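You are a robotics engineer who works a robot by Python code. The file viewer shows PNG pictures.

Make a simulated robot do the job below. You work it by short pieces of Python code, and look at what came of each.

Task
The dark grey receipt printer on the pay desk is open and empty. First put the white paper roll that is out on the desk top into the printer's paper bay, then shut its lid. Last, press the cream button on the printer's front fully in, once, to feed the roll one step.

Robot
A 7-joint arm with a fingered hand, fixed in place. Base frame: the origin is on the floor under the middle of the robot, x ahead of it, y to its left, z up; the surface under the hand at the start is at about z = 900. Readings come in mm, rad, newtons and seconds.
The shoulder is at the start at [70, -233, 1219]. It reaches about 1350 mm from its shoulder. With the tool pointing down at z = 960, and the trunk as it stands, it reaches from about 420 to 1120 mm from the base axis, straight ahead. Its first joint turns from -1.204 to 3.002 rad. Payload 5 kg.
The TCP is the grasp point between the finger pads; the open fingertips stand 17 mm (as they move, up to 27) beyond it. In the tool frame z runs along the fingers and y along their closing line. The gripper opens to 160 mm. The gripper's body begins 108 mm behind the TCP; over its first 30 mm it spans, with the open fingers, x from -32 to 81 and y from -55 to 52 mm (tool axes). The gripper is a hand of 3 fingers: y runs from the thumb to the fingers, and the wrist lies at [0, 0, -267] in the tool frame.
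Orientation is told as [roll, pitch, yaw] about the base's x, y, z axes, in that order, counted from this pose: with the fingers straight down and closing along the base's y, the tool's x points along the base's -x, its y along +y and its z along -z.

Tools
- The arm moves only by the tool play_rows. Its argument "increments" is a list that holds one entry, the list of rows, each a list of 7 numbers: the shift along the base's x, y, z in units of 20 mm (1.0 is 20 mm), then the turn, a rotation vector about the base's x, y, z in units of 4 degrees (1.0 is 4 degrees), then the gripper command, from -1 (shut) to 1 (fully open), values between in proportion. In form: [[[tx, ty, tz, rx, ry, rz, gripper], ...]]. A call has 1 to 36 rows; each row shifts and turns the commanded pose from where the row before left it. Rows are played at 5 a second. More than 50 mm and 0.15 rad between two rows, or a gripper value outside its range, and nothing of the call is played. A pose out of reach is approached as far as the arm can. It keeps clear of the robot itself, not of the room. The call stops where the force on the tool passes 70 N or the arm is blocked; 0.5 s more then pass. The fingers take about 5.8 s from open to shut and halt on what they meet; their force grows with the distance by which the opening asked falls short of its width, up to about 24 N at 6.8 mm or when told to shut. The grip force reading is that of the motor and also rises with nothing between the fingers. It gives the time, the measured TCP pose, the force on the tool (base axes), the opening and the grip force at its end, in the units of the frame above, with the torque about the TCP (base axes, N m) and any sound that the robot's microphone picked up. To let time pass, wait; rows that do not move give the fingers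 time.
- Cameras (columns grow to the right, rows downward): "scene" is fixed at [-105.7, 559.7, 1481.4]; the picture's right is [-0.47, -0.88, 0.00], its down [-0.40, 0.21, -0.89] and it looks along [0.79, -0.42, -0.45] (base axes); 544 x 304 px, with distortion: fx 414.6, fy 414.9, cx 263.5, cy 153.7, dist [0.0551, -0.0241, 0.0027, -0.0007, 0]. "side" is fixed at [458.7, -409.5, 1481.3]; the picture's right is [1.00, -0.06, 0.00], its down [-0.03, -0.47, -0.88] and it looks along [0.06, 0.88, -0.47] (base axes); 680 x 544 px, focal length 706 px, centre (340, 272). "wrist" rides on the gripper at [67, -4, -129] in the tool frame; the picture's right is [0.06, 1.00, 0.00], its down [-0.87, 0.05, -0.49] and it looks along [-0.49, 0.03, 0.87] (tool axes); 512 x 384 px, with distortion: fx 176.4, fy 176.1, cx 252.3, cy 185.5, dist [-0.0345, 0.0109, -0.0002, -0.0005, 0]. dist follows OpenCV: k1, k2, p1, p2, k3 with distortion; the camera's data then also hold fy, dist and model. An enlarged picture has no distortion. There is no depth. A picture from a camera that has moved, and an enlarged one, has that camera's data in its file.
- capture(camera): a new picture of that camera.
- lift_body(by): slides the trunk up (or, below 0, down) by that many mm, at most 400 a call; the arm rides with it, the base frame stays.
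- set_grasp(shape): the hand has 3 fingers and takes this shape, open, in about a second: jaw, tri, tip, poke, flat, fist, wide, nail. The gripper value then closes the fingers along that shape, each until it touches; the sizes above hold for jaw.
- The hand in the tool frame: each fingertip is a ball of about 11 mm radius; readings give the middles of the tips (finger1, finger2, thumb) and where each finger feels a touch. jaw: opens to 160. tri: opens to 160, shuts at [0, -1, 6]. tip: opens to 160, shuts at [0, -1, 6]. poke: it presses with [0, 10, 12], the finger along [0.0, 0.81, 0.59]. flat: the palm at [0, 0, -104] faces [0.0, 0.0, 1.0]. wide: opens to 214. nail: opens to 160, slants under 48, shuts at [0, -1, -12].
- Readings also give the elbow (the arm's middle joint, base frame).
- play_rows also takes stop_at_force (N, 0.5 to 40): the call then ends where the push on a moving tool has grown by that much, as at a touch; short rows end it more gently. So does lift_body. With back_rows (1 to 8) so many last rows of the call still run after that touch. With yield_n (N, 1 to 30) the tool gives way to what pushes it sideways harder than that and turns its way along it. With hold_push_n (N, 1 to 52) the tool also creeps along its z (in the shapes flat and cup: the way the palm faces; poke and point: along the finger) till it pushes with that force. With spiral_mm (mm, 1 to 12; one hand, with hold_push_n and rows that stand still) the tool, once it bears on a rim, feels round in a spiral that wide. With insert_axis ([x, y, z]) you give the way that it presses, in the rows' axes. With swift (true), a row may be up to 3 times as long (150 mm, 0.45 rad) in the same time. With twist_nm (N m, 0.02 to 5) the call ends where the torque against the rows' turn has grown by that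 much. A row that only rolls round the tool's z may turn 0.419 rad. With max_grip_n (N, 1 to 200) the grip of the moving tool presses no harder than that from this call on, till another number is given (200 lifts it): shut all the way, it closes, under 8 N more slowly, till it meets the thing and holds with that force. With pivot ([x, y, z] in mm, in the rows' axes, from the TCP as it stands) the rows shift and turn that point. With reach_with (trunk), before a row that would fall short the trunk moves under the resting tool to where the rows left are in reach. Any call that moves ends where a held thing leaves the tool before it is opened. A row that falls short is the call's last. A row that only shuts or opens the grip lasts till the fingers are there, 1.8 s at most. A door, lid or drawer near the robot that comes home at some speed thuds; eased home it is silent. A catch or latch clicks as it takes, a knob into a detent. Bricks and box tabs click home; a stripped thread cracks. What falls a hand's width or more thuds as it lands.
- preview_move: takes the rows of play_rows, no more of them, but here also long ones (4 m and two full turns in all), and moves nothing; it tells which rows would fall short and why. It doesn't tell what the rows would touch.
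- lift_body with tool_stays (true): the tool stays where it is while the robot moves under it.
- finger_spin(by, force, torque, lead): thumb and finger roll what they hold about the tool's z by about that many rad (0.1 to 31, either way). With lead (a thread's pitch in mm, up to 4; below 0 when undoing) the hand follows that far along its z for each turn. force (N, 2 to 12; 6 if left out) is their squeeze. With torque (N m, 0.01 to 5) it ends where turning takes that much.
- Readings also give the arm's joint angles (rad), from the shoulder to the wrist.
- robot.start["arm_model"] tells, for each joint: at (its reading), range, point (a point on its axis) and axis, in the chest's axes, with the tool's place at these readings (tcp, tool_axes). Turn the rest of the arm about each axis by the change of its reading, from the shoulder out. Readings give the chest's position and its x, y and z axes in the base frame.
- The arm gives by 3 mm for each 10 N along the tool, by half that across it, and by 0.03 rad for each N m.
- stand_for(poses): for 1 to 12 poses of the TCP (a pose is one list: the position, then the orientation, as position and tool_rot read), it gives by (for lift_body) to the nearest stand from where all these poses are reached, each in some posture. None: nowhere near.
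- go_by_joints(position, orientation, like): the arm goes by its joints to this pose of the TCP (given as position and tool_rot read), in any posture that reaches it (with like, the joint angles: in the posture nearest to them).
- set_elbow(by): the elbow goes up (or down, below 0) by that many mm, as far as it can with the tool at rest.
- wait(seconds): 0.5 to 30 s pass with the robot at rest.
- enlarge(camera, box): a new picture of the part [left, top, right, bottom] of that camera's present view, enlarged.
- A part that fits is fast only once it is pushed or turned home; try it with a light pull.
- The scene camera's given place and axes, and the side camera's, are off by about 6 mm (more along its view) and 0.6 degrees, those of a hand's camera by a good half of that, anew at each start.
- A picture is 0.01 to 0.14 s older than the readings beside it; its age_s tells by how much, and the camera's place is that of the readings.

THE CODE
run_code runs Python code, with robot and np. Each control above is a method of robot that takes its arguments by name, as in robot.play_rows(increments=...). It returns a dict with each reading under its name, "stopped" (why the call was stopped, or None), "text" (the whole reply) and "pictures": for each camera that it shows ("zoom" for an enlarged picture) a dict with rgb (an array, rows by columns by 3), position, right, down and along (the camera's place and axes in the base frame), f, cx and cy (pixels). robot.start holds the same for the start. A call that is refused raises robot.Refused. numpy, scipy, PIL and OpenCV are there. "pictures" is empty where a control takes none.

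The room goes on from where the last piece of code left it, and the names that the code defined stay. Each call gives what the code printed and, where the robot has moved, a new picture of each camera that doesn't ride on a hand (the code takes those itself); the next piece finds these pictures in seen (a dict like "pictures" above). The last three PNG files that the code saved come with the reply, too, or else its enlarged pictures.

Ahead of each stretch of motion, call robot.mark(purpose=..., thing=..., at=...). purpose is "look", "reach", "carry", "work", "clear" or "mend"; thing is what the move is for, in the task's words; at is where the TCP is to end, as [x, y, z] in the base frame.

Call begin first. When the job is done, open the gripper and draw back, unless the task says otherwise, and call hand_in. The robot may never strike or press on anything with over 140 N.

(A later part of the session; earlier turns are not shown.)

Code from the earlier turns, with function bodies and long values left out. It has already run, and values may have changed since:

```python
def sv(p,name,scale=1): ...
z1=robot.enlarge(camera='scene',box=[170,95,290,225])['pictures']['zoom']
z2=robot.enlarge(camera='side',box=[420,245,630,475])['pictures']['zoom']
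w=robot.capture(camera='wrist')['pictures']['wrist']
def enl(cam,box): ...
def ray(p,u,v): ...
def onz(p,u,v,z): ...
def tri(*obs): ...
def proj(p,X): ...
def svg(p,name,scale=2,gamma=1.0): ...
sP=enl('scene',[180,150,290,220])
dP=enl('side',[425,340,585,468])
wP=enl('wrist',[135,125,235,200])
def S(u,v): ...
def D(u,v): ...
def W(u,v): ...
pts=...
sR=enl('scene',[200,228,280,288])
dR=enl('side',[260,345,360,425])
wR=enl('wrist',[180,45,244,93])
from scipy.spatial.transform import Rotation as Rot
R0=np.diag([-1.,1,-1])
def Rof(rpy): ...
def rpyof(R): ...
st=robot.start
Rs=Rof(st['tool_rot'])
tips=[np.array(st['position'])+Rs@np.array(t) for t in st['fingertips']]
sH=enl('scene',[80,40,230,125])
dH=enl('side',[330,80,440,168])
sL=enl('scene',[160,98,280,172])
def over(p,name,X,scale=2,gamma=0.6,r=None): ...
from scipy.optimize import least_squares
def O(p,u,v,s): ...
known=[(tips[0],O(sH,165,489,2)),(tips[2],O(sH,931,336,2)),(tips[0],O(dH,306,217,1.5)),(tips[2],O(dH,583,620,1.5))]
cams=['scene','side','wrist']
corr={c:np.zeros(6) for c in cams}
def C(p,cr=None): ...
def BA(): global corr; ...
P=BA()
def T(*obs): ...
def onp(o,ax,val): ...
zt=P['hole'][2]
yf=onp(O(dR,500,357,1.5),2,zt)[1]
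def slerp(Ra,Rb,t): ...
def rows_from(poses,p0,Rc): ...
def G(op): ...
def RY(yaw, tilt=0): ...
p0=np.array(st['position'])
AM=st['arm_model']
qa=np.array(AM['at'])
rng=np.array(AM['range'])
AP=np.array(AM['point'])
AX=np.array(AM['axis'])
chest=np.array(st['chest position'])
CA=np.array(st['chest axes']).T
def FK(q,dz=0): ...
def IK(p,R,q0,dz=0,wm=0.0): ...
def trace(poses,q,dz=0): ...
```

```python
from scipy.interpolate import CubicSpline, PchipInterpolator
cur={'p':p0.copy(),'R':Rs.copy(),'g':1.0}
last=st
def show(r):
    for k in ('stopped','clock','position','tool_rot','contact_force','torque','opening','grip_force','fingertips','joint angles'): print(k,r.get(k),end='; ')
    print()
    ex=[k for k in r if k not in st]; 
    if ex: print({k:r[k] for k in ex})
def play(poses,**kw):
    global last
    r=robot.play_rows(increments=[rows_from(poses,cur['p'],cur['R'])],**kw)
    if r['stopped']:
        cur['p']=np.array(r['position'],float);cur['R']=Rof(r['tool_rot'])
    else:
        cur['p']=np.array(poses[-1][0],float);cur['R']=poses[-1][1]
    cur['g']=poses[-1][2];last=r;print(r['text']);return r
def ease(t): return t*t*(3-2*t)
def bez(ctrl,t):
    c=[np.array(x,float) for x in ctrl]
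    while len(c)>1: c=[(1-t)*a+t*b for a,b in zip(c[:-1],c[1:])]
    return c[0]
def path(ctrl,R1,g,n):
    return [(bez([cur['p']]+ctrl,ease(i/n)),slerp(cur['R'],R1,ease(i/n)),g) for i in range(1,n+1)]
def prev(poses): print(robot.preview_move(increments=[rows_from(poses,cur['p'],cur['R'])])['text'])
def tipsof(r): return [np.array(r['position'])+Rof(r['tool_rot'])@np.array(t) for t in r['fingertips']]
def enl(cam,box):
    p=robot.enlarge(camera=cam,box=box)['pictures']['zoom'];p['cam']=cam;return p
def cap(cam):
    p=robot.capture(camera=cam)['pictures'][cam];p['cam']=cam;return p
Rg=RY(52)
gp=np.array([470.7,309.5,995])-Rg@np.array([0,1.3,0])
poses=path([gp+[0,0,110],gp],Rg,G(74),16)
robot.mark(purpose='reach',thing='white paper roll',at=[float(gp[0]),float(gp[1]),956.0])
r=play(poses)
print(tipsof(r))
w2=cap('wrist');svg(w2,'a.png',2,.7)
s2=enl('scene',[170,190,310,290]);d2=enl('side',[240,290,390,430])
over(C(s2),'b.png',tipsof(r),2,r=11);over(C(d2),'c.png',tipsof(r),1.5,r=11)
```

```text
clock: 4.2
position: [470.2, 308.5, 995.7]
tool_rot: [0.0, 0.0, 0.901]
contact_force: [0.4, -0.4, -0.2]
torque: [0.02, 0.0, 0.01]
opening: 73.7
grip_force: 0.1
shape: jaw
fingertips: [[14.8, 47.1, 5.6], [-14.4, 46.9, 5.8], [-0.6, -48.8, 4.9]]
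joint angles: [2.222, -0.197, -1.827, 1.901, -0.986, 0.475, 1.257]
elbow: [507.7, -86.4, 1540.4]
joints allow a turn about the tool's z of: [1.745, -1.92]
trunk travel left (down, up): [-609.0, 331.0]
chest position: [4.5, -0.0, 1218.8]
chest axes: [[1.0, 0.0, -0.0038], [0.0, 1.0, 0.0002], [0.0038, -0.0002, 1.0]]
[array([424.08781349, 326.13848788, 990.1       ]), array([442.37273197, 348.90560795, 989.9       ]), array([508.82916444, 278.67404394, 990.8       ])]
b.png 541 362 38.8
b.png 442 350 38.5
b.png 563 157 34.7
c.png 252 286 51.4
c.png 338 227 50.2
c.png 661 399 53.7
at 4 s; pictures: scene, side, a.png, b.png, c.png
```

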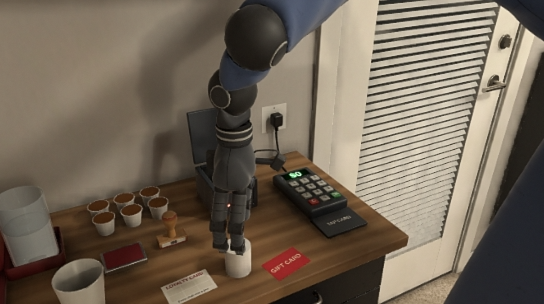

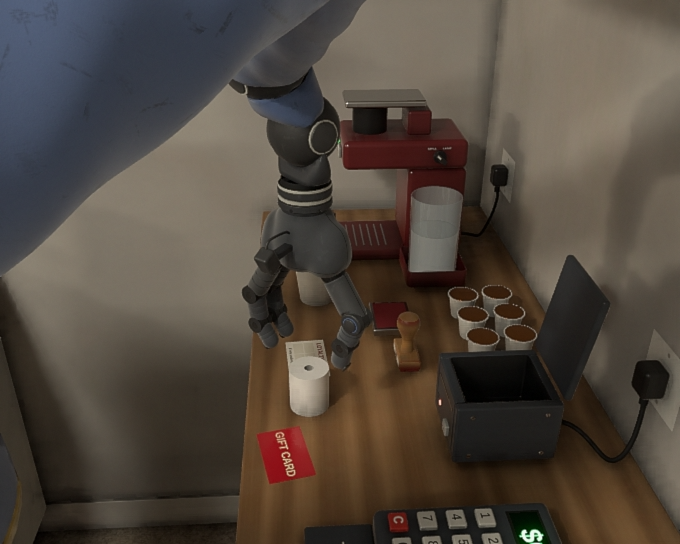

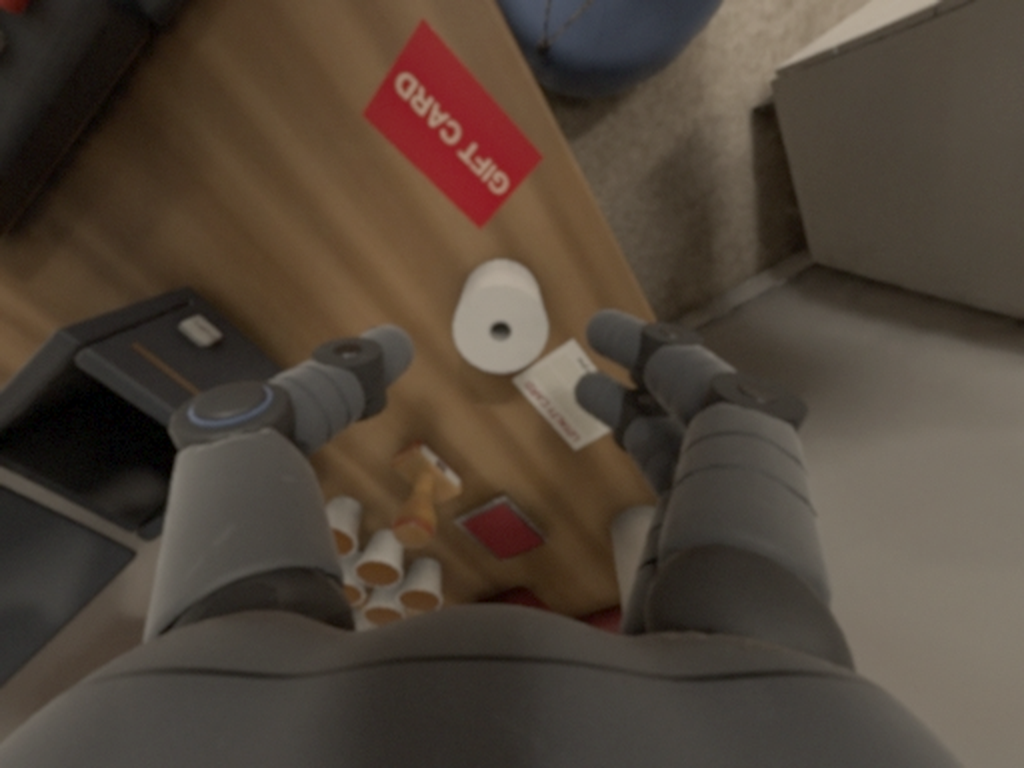

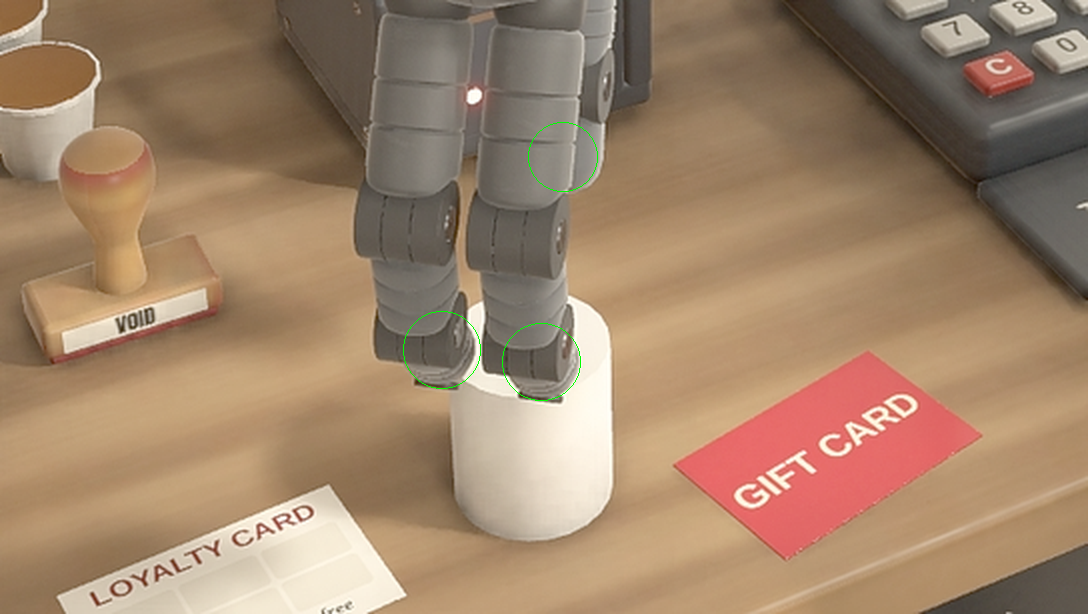

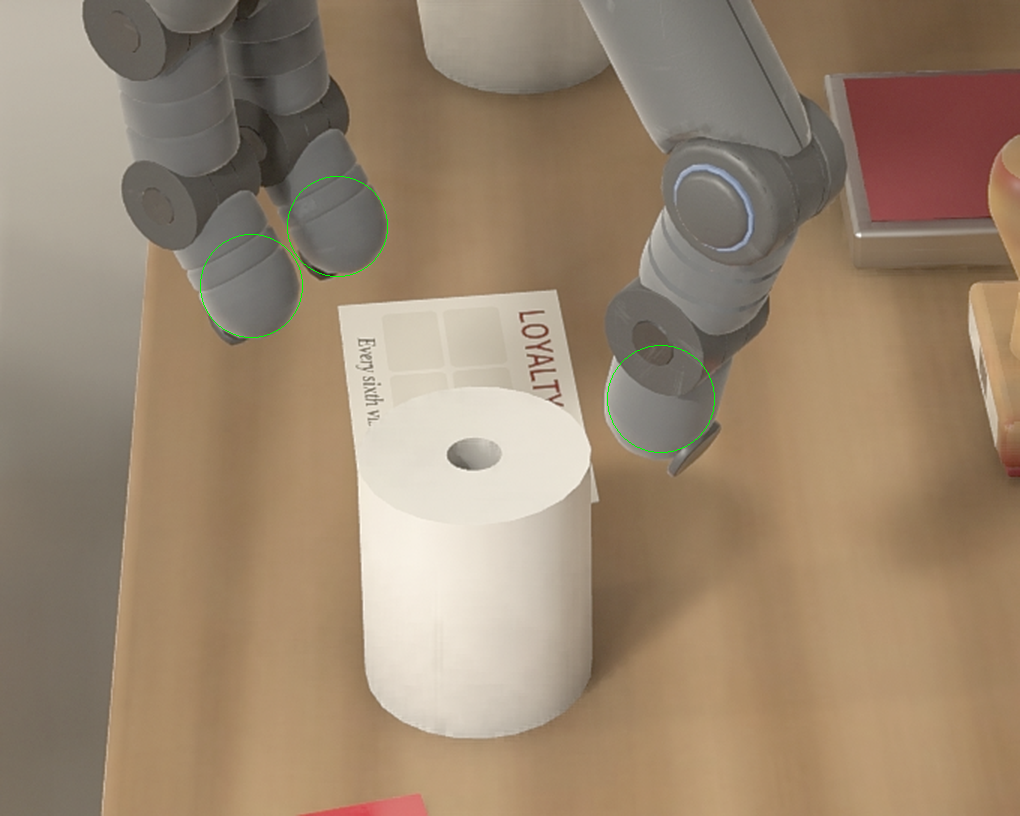

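```python
print('roll by wrist',onp(O(w2,500.5,330,2),2,956.3))
wB=enl('wrist',[50,135,140,203])
robot.mark(purpose='reach',thing='white paper roll',at=[float(gp[0]),float(gp[1]),954.0])
g1=np.array([gp[0]+.5,gp[1],954.0])
poses=path([g1],Rg,G(66),6)+[(g1,Rg,-1.0)]*3
r=play(poses,max_grip_n=12)
print(tipsof(r))
d3=enl('side',[240,300,390,440]);svg(d3,'a.png',1.5,.7)
w3=cap('wrist');svg(w3,'b.png',2,.7)
svg(wB,'c.png',2,.6)
```

```text
roll by wrist [473.9 311.2 956.3]
clock: 7.7
position: [470.7, 306.3, 955.1]
tool_rot: [0.0, 0.002, 0.901]
contact_force: [0.3, -0.5, -0.4]
mean force: [0.14, -0.23, 0.24]
torque: [-0.04, 0.02, 0.0]
opening: 40.0
grip_force: 11.8
shape: jaw
fingertips: [[15.1, 29.5, 6.3], [-15.3, 32.7, 5.7], [0.3, -32.4, 4.6]]
touch: [[11.7, 22.8, 5.8], [-12.0, 23.9, 6.1], [0.2, -22.6, 4.8]]
joint angles: [2.178, -0.218, -1.873, 1.909, -0.96, 0.415, 1.265]
elbow: [520.9, -75.2, 1517.9]
joints allow a turn about the tool's z of: [1.745, -1.571]
trunk travel left (down, up): [-609.0, 331.0]
chest position: [4.6, -0.8, 1217.5]
chest axes: [[1.0, 0.0, -0.0039], [0.0, 1.0, 0.0002], [0.0039, -0.0002, 1.0]]
[array([438.19124898, 312.76690596, 948.83021258]), array([454.55644267, 338.58646638, 949.36941142]), array([495.90796022, 285.9428306 , 950.5006092 ])]
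at 8 s; pictures: scene, side, a.png, b.png, c.png
```

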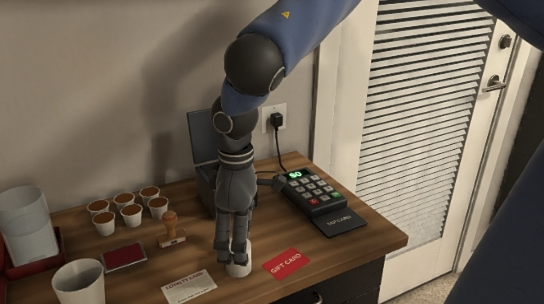

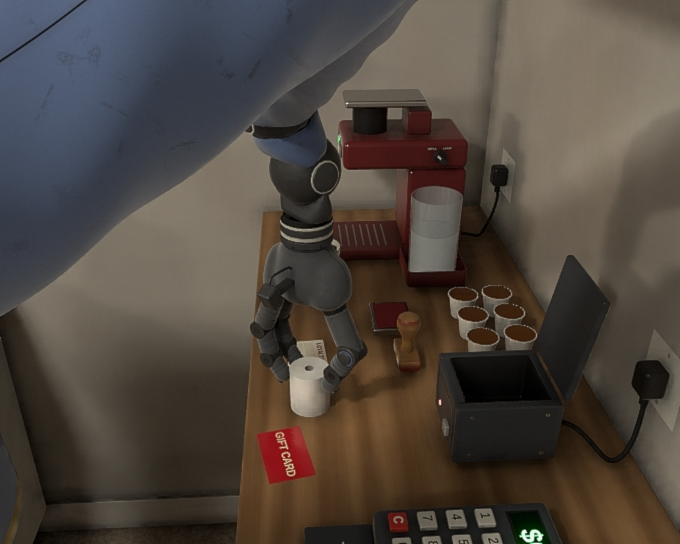

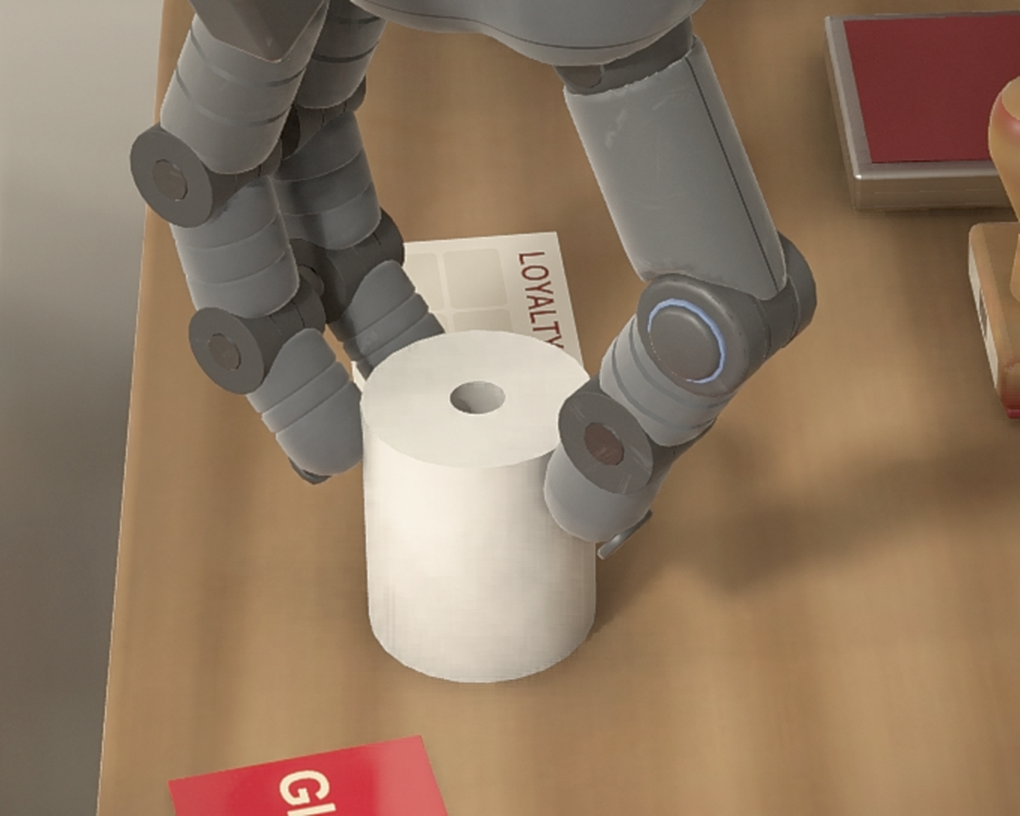

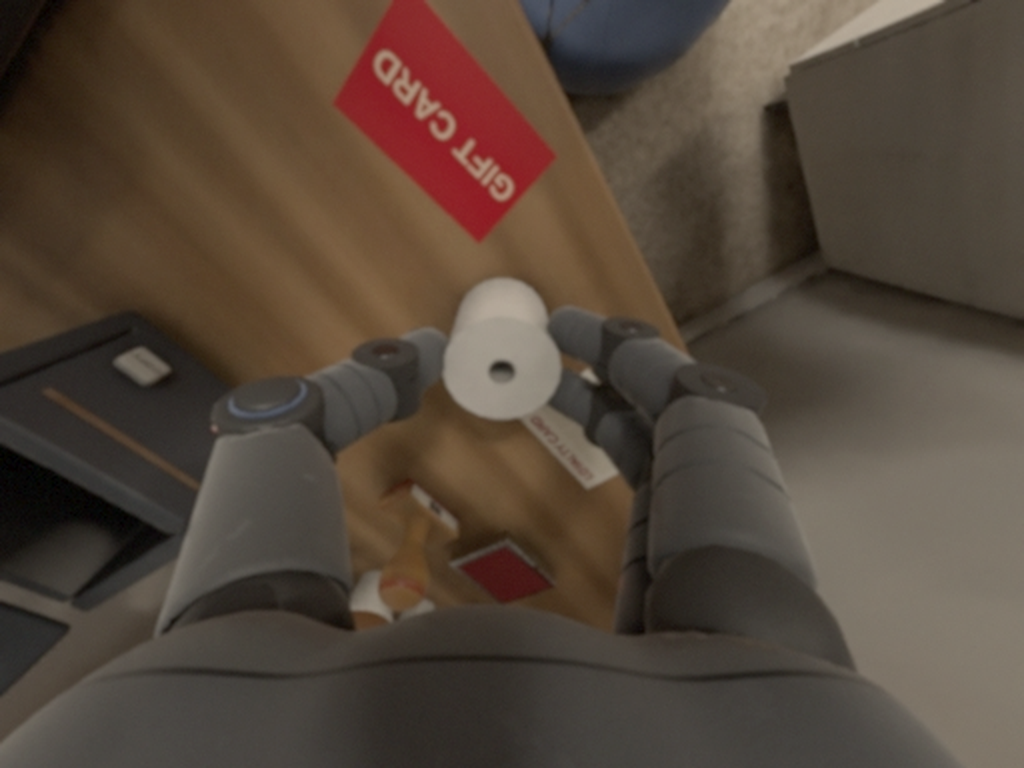

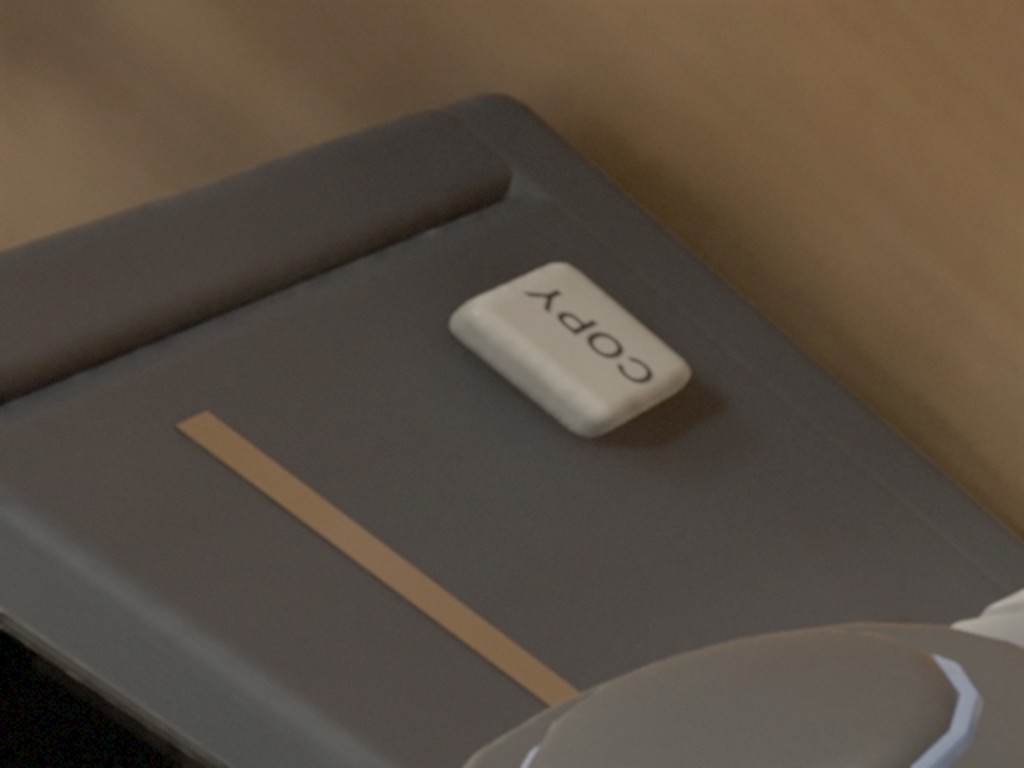

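```python
def spline(way,n):
    way=np.array([cur['p']]+way,float)
    s=np.r_[0,np.cumsum(np.linalg.norm(np.diff(way,axis=0),axis=1))]
    f=PchipInterpolator(s,way)
    return [f(s[-1]*ease(i/n)) for i in range(1,n+1)]
pp=spline([[474,307,980],[510,295,1035],[590,269,1066],[660,246,1064],[686,238.5,1046],[689,237.5,1012]],20)
print(np.round(pp))
robot.mark(purpose='carry',thing='white paper roll',at=[689,237.5,980])
r=play([(p,Rg,-1.0) for p in pp])
print(tipsof(r))
d4=enl('side',[420,300,600,450]);over(C(d4),'a.png',tipsof(r),1.5,r=11)
w4=cap('wrist');svg(w4,'b.png',2,.5)
s4=enl('scene',[170,130,290,215]);svg(s4,'c.png',2,.6)
```

```text
[[ 472.  309.  956.]
 [ 472.  308.  963.]
 [ 473.  308.  974.]
 [ 475.  306.  987.]
 [ 482.  304. 1003.]
 [ 494.  300. 1020.]
 [ 509.  295. 1034.]
 [ 526.  290. 1045.]
 [ 547.  283. 1056.]
 [ 570.  276. 1064.]
 [ 593.  268. 1066.]
 [ 616.  260. 1066.]
 [ 638.  253. 1065.]
 [ 657.  247. 1064.]
 [ 676.  241. 1058.]
 [ 686.  238. 1046.]
 [ 688.  238. 1034.]
 [ 689.  238. 1023.]
 [ 689.  238. 1015.]
 [ 689.  238. 1012.]]
clock: 12.2
position: [689.3, 235.7, 1013.2]
tool_rot: [-0.003, 0.002, 0.902]
contact_force: [-0.6, 0.1, -0.9]
torque: [-0.01, -0.01, -0.04]
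opening: 40.0
grip_force: 11.8
shape: jaw
fingertips: [[15.1, 29.5, 6.3], [-15.3, 31.4, 6.4], [0.3, -32.4, 4.6]]
touch: [[10.1, 22.4, 5.6], [-12.4, 24.0, 6.5], [0.1, -22.1, 4.4]]
joint angles: [2.21, -0.098, -2.066, 1.625, -0.977, 0.6, 0.841]
elbow: [527.3, -147.5, 1532.5]
joints allow a turn about the tool's z of: [2.269, -2.269]
trunk travel left (down, up): [-609.0, 331.0]
chest position: [5.1, -0.4, 1218.3]
chest axes: [[1.0, 0.0, -0.0045], [0.0, 1.0, 0.0007], [0.0045, -0.0007, 1.0]]
[array([ 656.79962109,  242.12245407, 1006.84174124]), array([ 674.15829312,  267.15101342, 1006.67524195]), array([ 714.53913798,  215.35973512, 1008.69782956])]
a.png 300 333 52.0
a.png 352 263 50.5
a.png 607 392 53.4
at 12 s; pictures: scene, side, a.png, b.png, c.png
```

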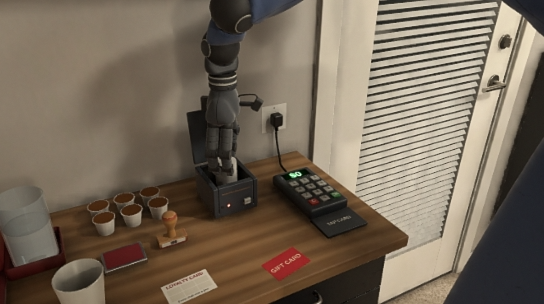

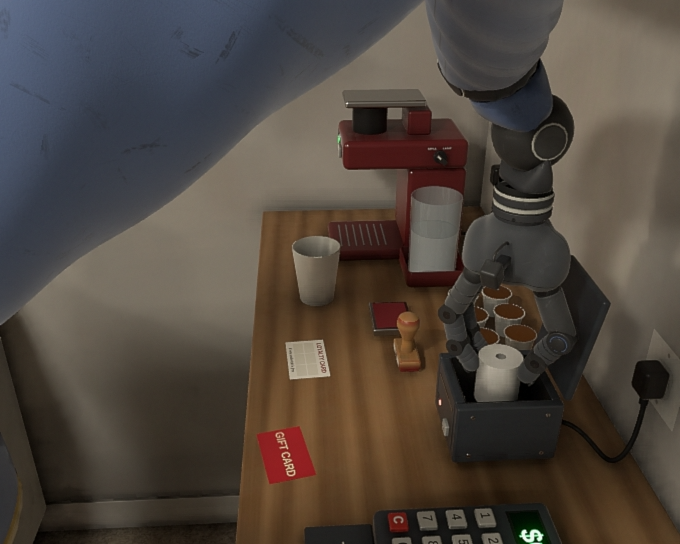

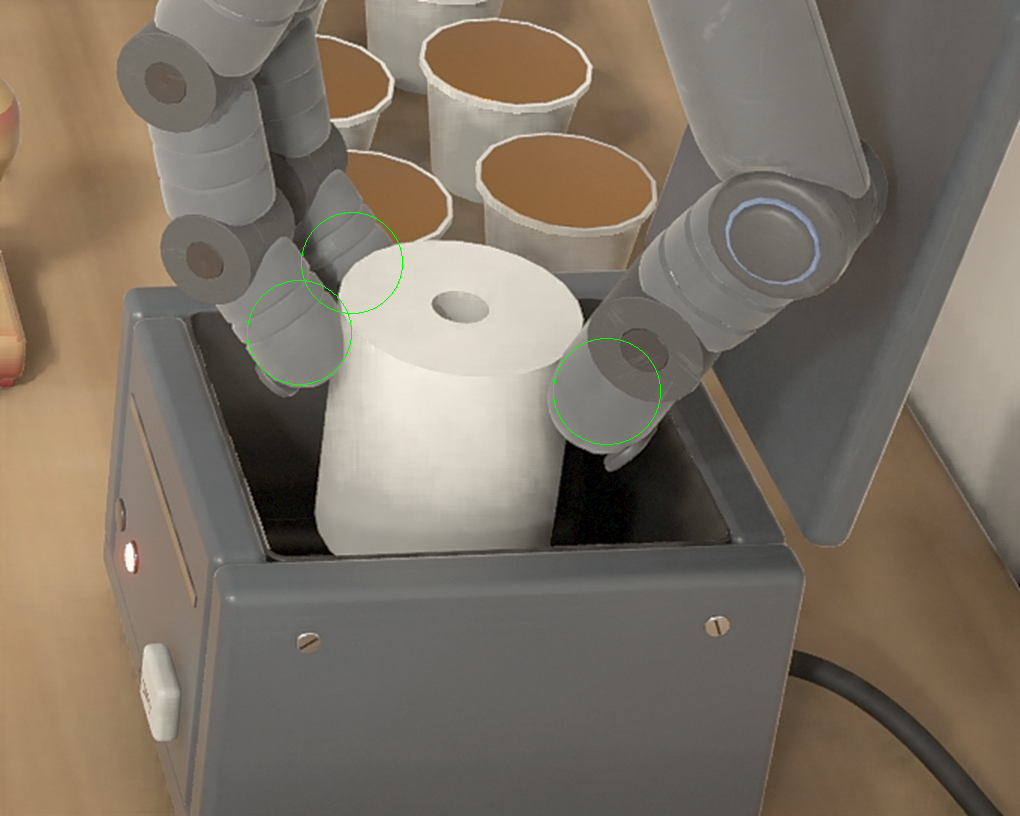

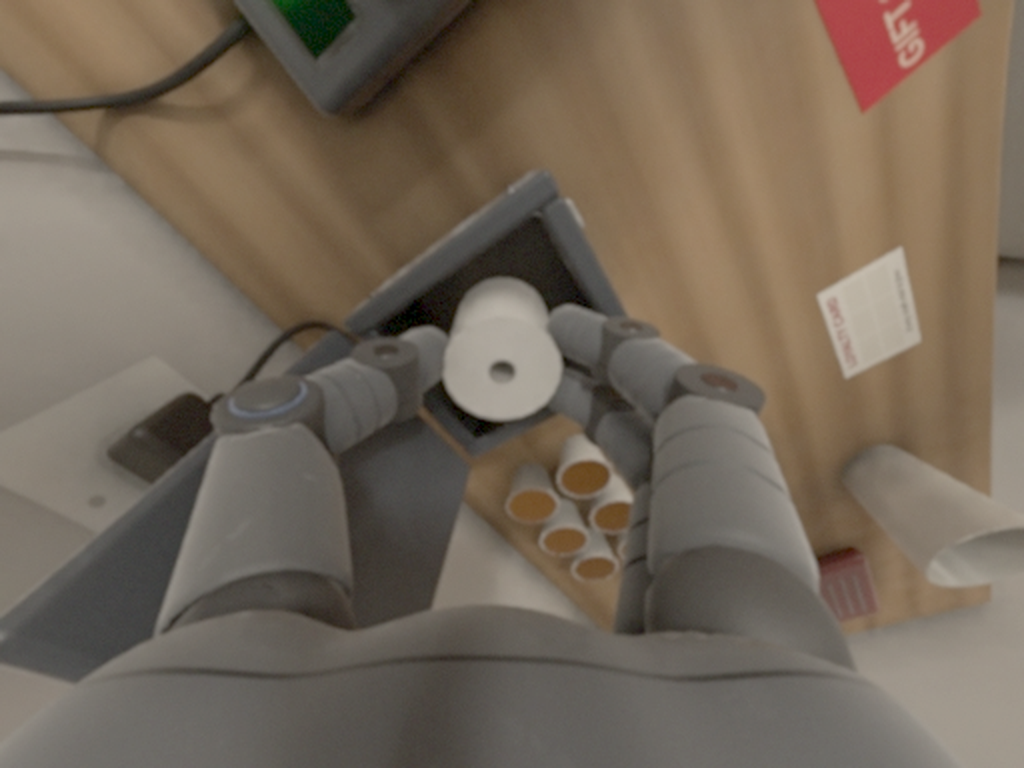

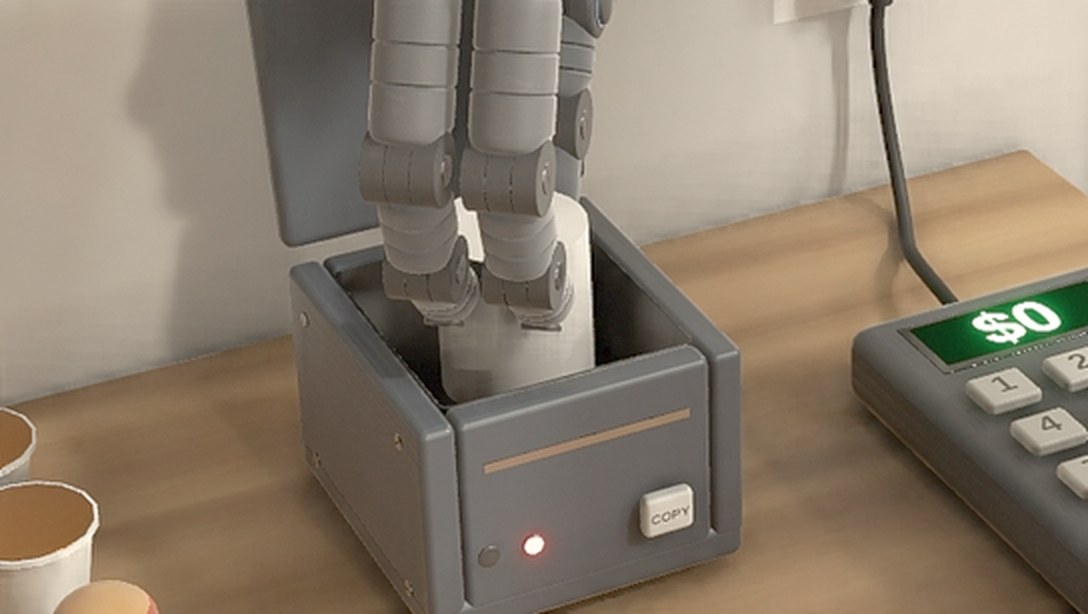

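```python
def intool(o,r,xt):
    oo,d=ray(C(o[0]),o[1],o[2]);R=Rof(r['tool_rot']);a=R.T@(oo-r['position']);b=R.T@d
    return (a+b*(xt-a[0])/b[0]).round(1)
print(onp(O(w4,537,213,2),2,984),onp(O(w4,477,440,2),2,984))
for n,u,v,xt in (('th mid',773,241,17),('th dist',645,349,13),('f1 dist',204,260,27),('f1 mid',165,82,28)):
    t=intool(O(d4,u,v,1.5),r,xt);print(n,t,(np.array(r['position'])+Rof(r['tool_rot'])@t).round(1),(np.array(r['position'])+Rof(r['tool_rot'])@(t*[-1,1,1])).round(1))
print(T(O(d4,773,241,1.5),O(w4,268,399,2)),T(O(d4,645,349,1.5),O(w4,385,350,2)),T(O(d4,204,260,1.5),O(w4,629,328,2)),T(O(d4,165,82,1.5),O(w4,717,381,2)))
print(T(O(d4,461,306,1.5),O(w4,502,371,2)))
```

```text
[645.3 199.5 984. ] [741.6 285.8 984. ]
th mid [ 17.  -64.4 -54.1] [ 729.2  182.6 1067.5] [ 750.3  209.3 1067.5]
th dist [ 13.  -42.4 -17.6] [ 714.5  199.3 1031. ] [ 730.6  219.7 1030.9]
f1 dist [ 27.   47.6 -11.7] [ 635.2  244.1 1024.8] [ 668.7  286.4 1024.7]
f1 mid [ 28.   59.5 -51.7] [ 625.2  250.8 1064.8] [ 659.9  294.7 1064.7]
(array([ 732.4,  187.1, 1066.3]), [2.1, 2.1]) (array([ 716.7,  201.9, 1029.7]), [1.4, 1.4]) (array([ 637.7,  251.7, 1019.2]), [0.5, 0.5]) (array([ 627.,  259., 1060.]), [0.3, 0.3])
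(array([ 691.9,  242.4, 1012.2]), [1.0, 1.0])
at 12 s; pictures: none, as the robot has not moved
```

```python
dL=enl('side',[520,280,640,410]);svg(dL,'a.png',1.8,.5)
wL=enl('wrist',[60,140,240,275]);svg(wL,'b.png',2,.5)
```

```text
at 12 s; pictures: a.png, b.png
```

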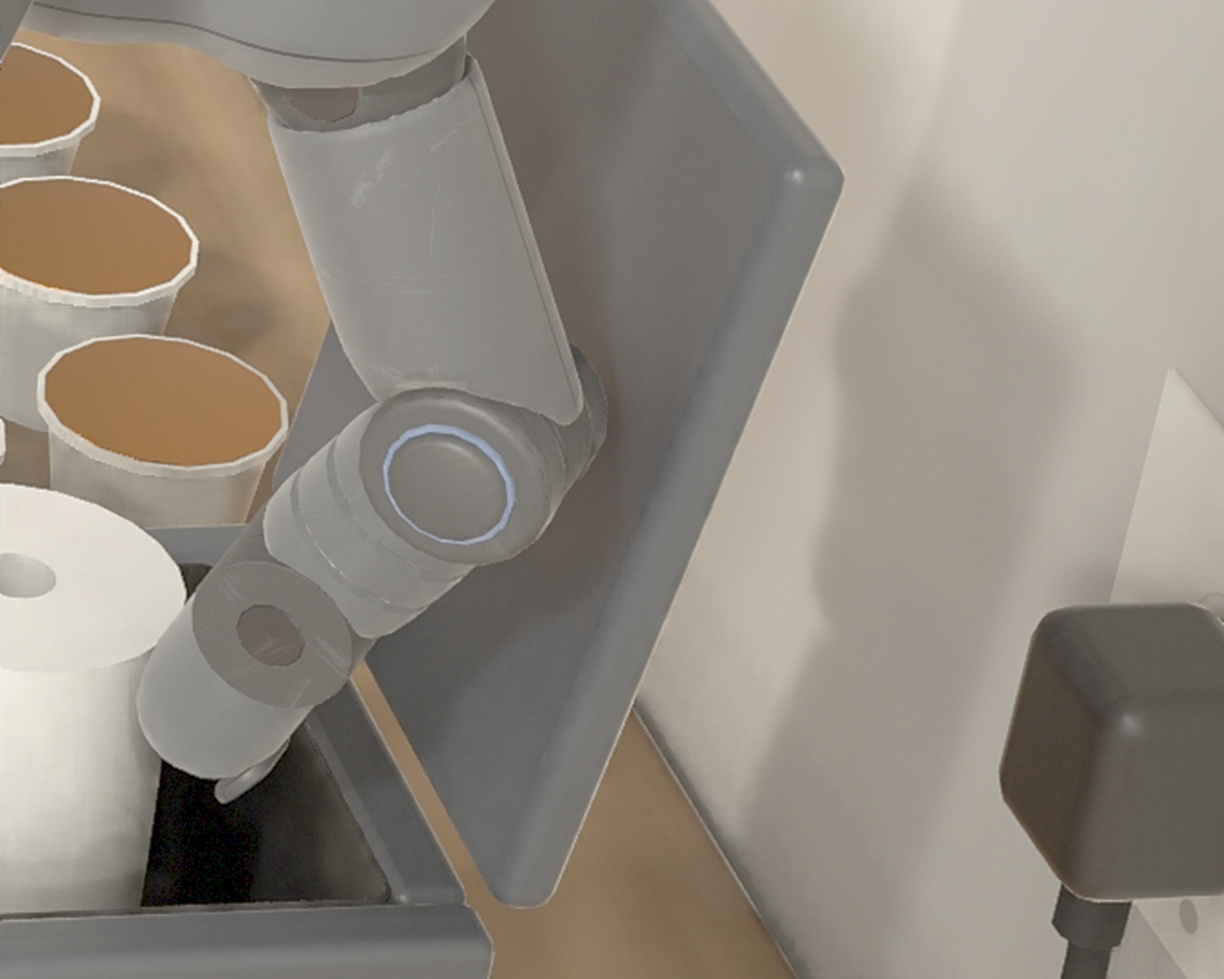

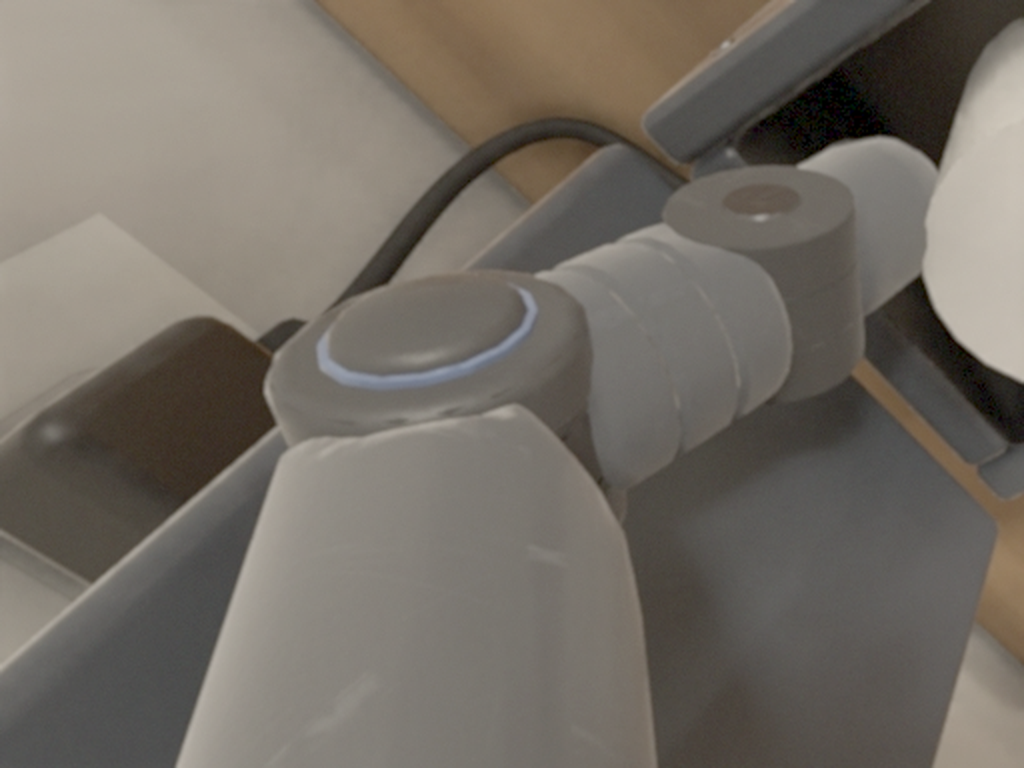

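```python
for n,u,v in (('back top',843,180),('back bot',556,893),('front top',775,165),('front bot',490,890),('top',815,150),('bottom',522,908),('body back top',490,935)):
    print(n,onp(O(dL,u,v,1.8),1,186.5))
print('knuckle',onp(O(dL,607,410,1.8),1,199))
print('front outer',onp(D(198,415),1,187),onp(D(172,765),1,187),onp(D(825,745),1,187))
```

```text
back top [ 778.1  186.5 1112.6]
back bot [758.2 186.5 992. ]
front top [ 768.2  186.5 1115.3]
front bot [748.1 186.5 993. ]
top [ 773.3  186.5 1117.5]
bottom [753.5 186.5 989.5]
body back top [749.5 186.5 984.7]
knuckle [ 757.6  199.  1068. ]
front outer [628.8 187.  988.7] [630.7 187.  909. ] [750.8 187.  907.1]
at 12 s; pictures: none, as the robot has not moved
```

```python
Rp=RY(50.5,4.5)
robot.mark(purpose='carry',thing='white paper roll',at=[691.5,235.3,988])
r=play(path([[691.5,235.3,988]],Rp,-1.0,7),stop_at_force=3)
print(tipsof(r))
d5=enl('side',[420,300,600,450]);over(C(d5),'a.png',tipsof(r),1.5,r=11)
w5=cap('wrist');svg(w5,'b.png',2,.5)
s5=enl('scene',[170,130,290,215]);svg(s5,'c.png',2,.6)
```

```text
clock: 14.2
position: [690.3, 232.2, 990.6]
tool_rot: [-0.058, -0.047, 0.885]
contact_force: [1.0, -0.7, 0.8]
torque: [-0.01, 0.1, -0.02]
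opening: 40.0
grip_force: 11.9
shape: jaw
fingertips: [[15.1, 29.5, 6.3], [-15.3, 31.4, 6.4], [0.3, -32.4, 4.6]]
touch: [[14.4, 28.4, 5.2], [-12.1, 23.6, 5.7], [0.5, -22.6, 4.8]]
joint angles: [2.194, -0.094, -2.066, 1.676, -0.969, 0.485, 0.899]
elbow: [536.1, -146.9, 1528.8]
joints allow a turn about the tool's z of: [2.269, -2.269]
trunk travel left (down, up): [-609.0, 331.0]
chest position: [5.2, -0.4, 1218.3]
chest axes: [[1.0, 0.0, -0.0046], [0.0, 1.0, 0.0007], [0.0046, -0.0007, 1.0]]
stopped in row 7: the force on the tool changed by as much as was asked; the commanded pose now lies on the row's line, as far along as the tool got
[array([658.47642932, 239.23700509, 981.89994779]), array([676.24993792, 263.94323027, 983.11848361]), array([715.43002416, 211.41382471, 987.87478399])]
a.png 300 436 51.4
a.png 355 360 50.0
a.png 604 484 52.9
at 14 s; pictures: scene, side, a.png, b.png, c.png
```

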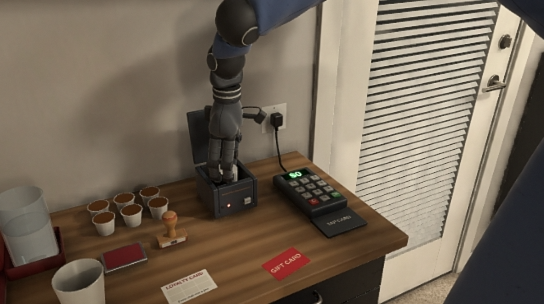

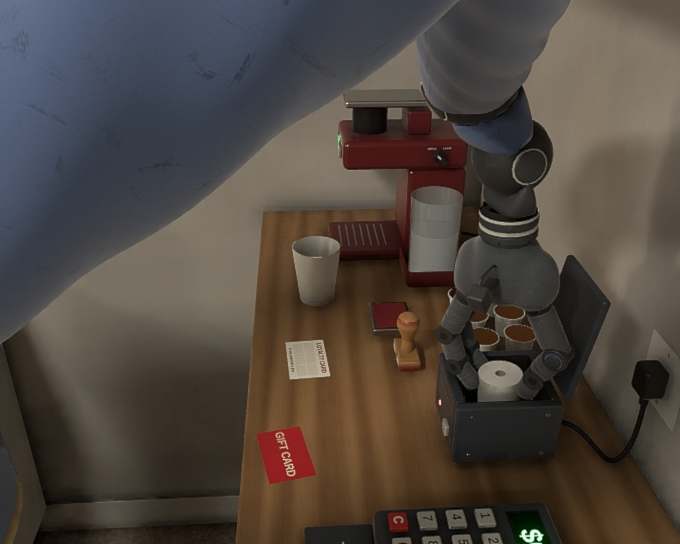

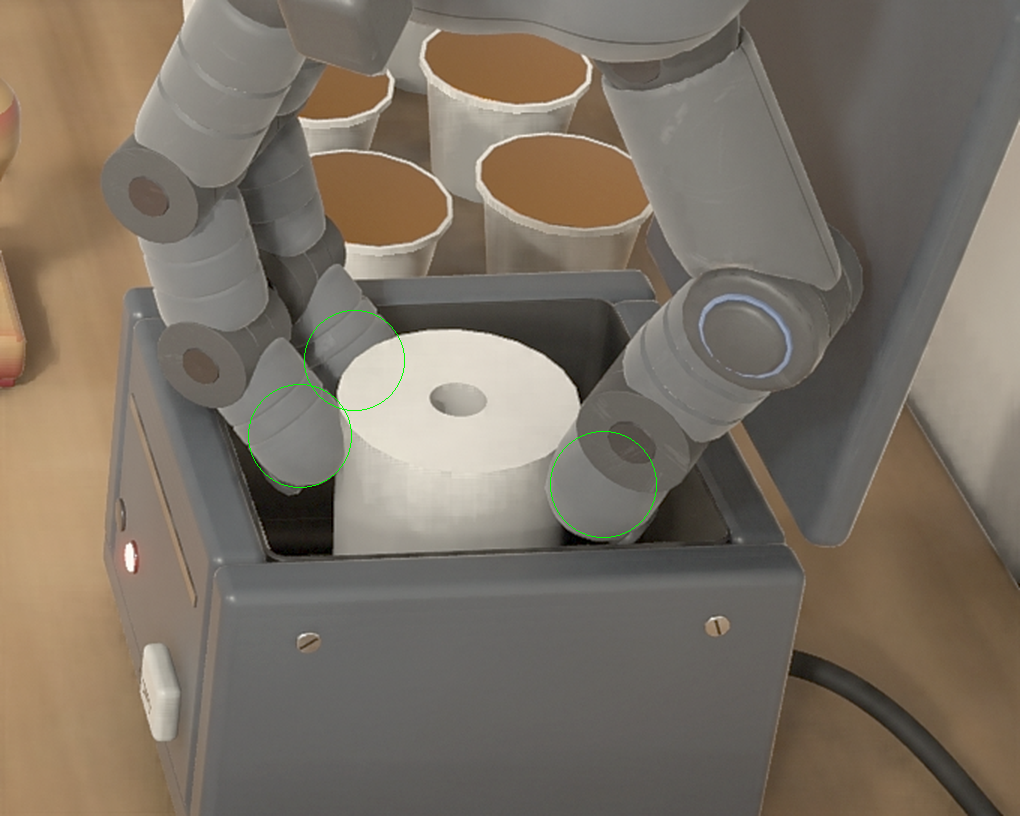

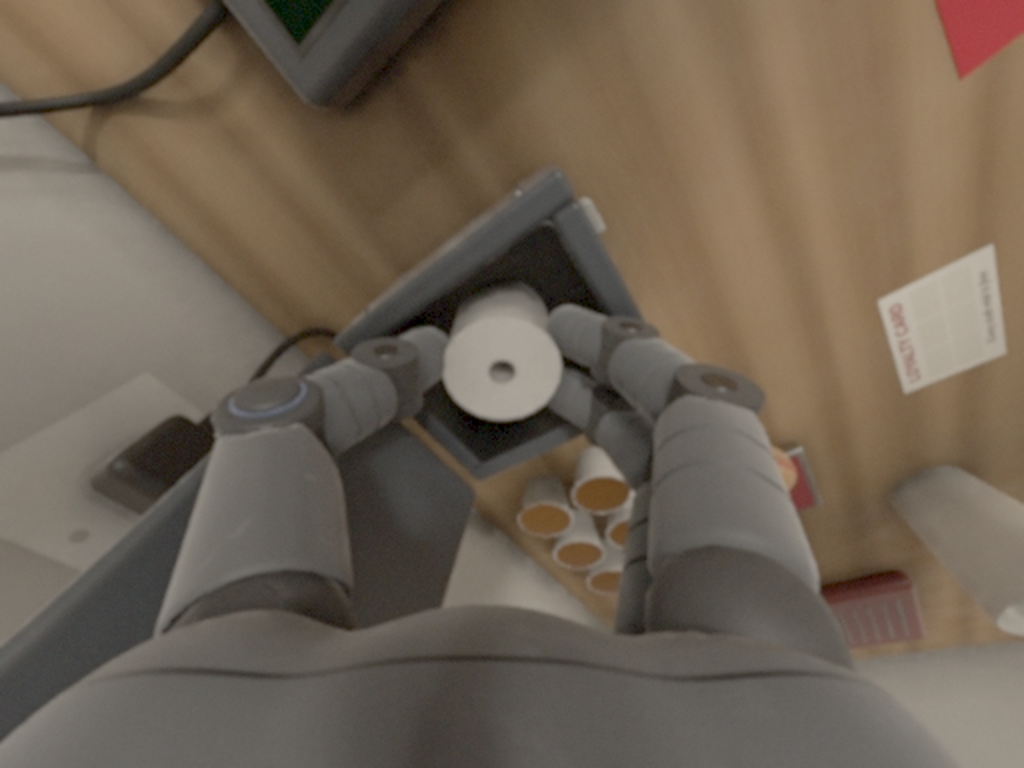

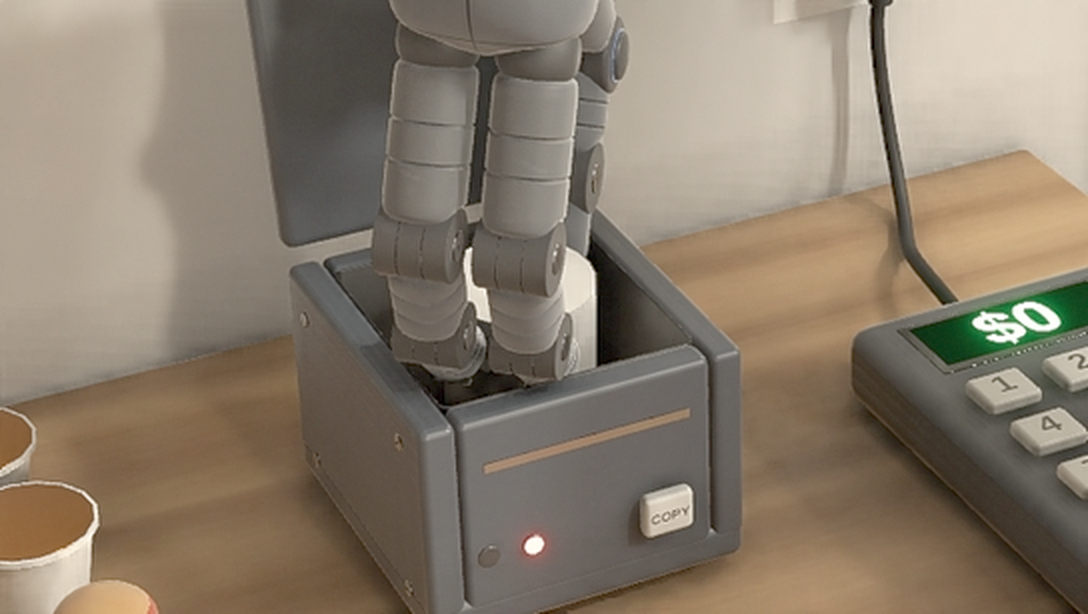

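```python
q=cur['p']+[2.5,1,1.5]
robot.mark(purpose='clear',thing='white paper roll',at=q.tolist())
r=play([(q,cur['R'],G(47))]*3)
print(tipsof(r))
d6=enl('side',[420,300,600,450]);svg(d6,'a.png',1.5,.6)
w6=cap('wrist');svg(w6,'b.png',2,.5)
```

```text
clock: 15.3
position: [693.4, 234.5, 992.3]
tool_rot: [-0.059, -0.051, 0.886]
contact_force: [-0.5, 0.4, -0.4]
mean force: [0.11, 0.12, -0.28]
torque: [0.05, -0.02, -0.02]
opening: 46.0
grip_force: 0.1
shape: jaw
fingertips: [[14.6, 34.2, 6.2], [-14.9, 35.0, 6.9], [0.7, -35.3, 5.4]]
joint angles: [2.196, -0.098, -2.068, 1.669, -0.97, 0.489, 0.894]
elbow: [532.3, -144.5, 1526.4]
joints allow a turn about the tool's z of: [2.269, -2.269]
trunk travel left (down, up): [-609.0, 331.0]
chest position: [5.1, -0.4, 1218.3]
chest axes: [[1.0, 0.0, -0.0045], [0.0, 1.0, 0.0007], [0.0045, -0.0007, 1.0]]
[array([658.28159492, 244.89345313, 983.36055055]), array([676.35399726, 268.22138489, 984.11941372]), array([720.60510916, 211.59883988, 988.95950591])]
at 15 s; pictures: scene, side, a.png, b.png
```

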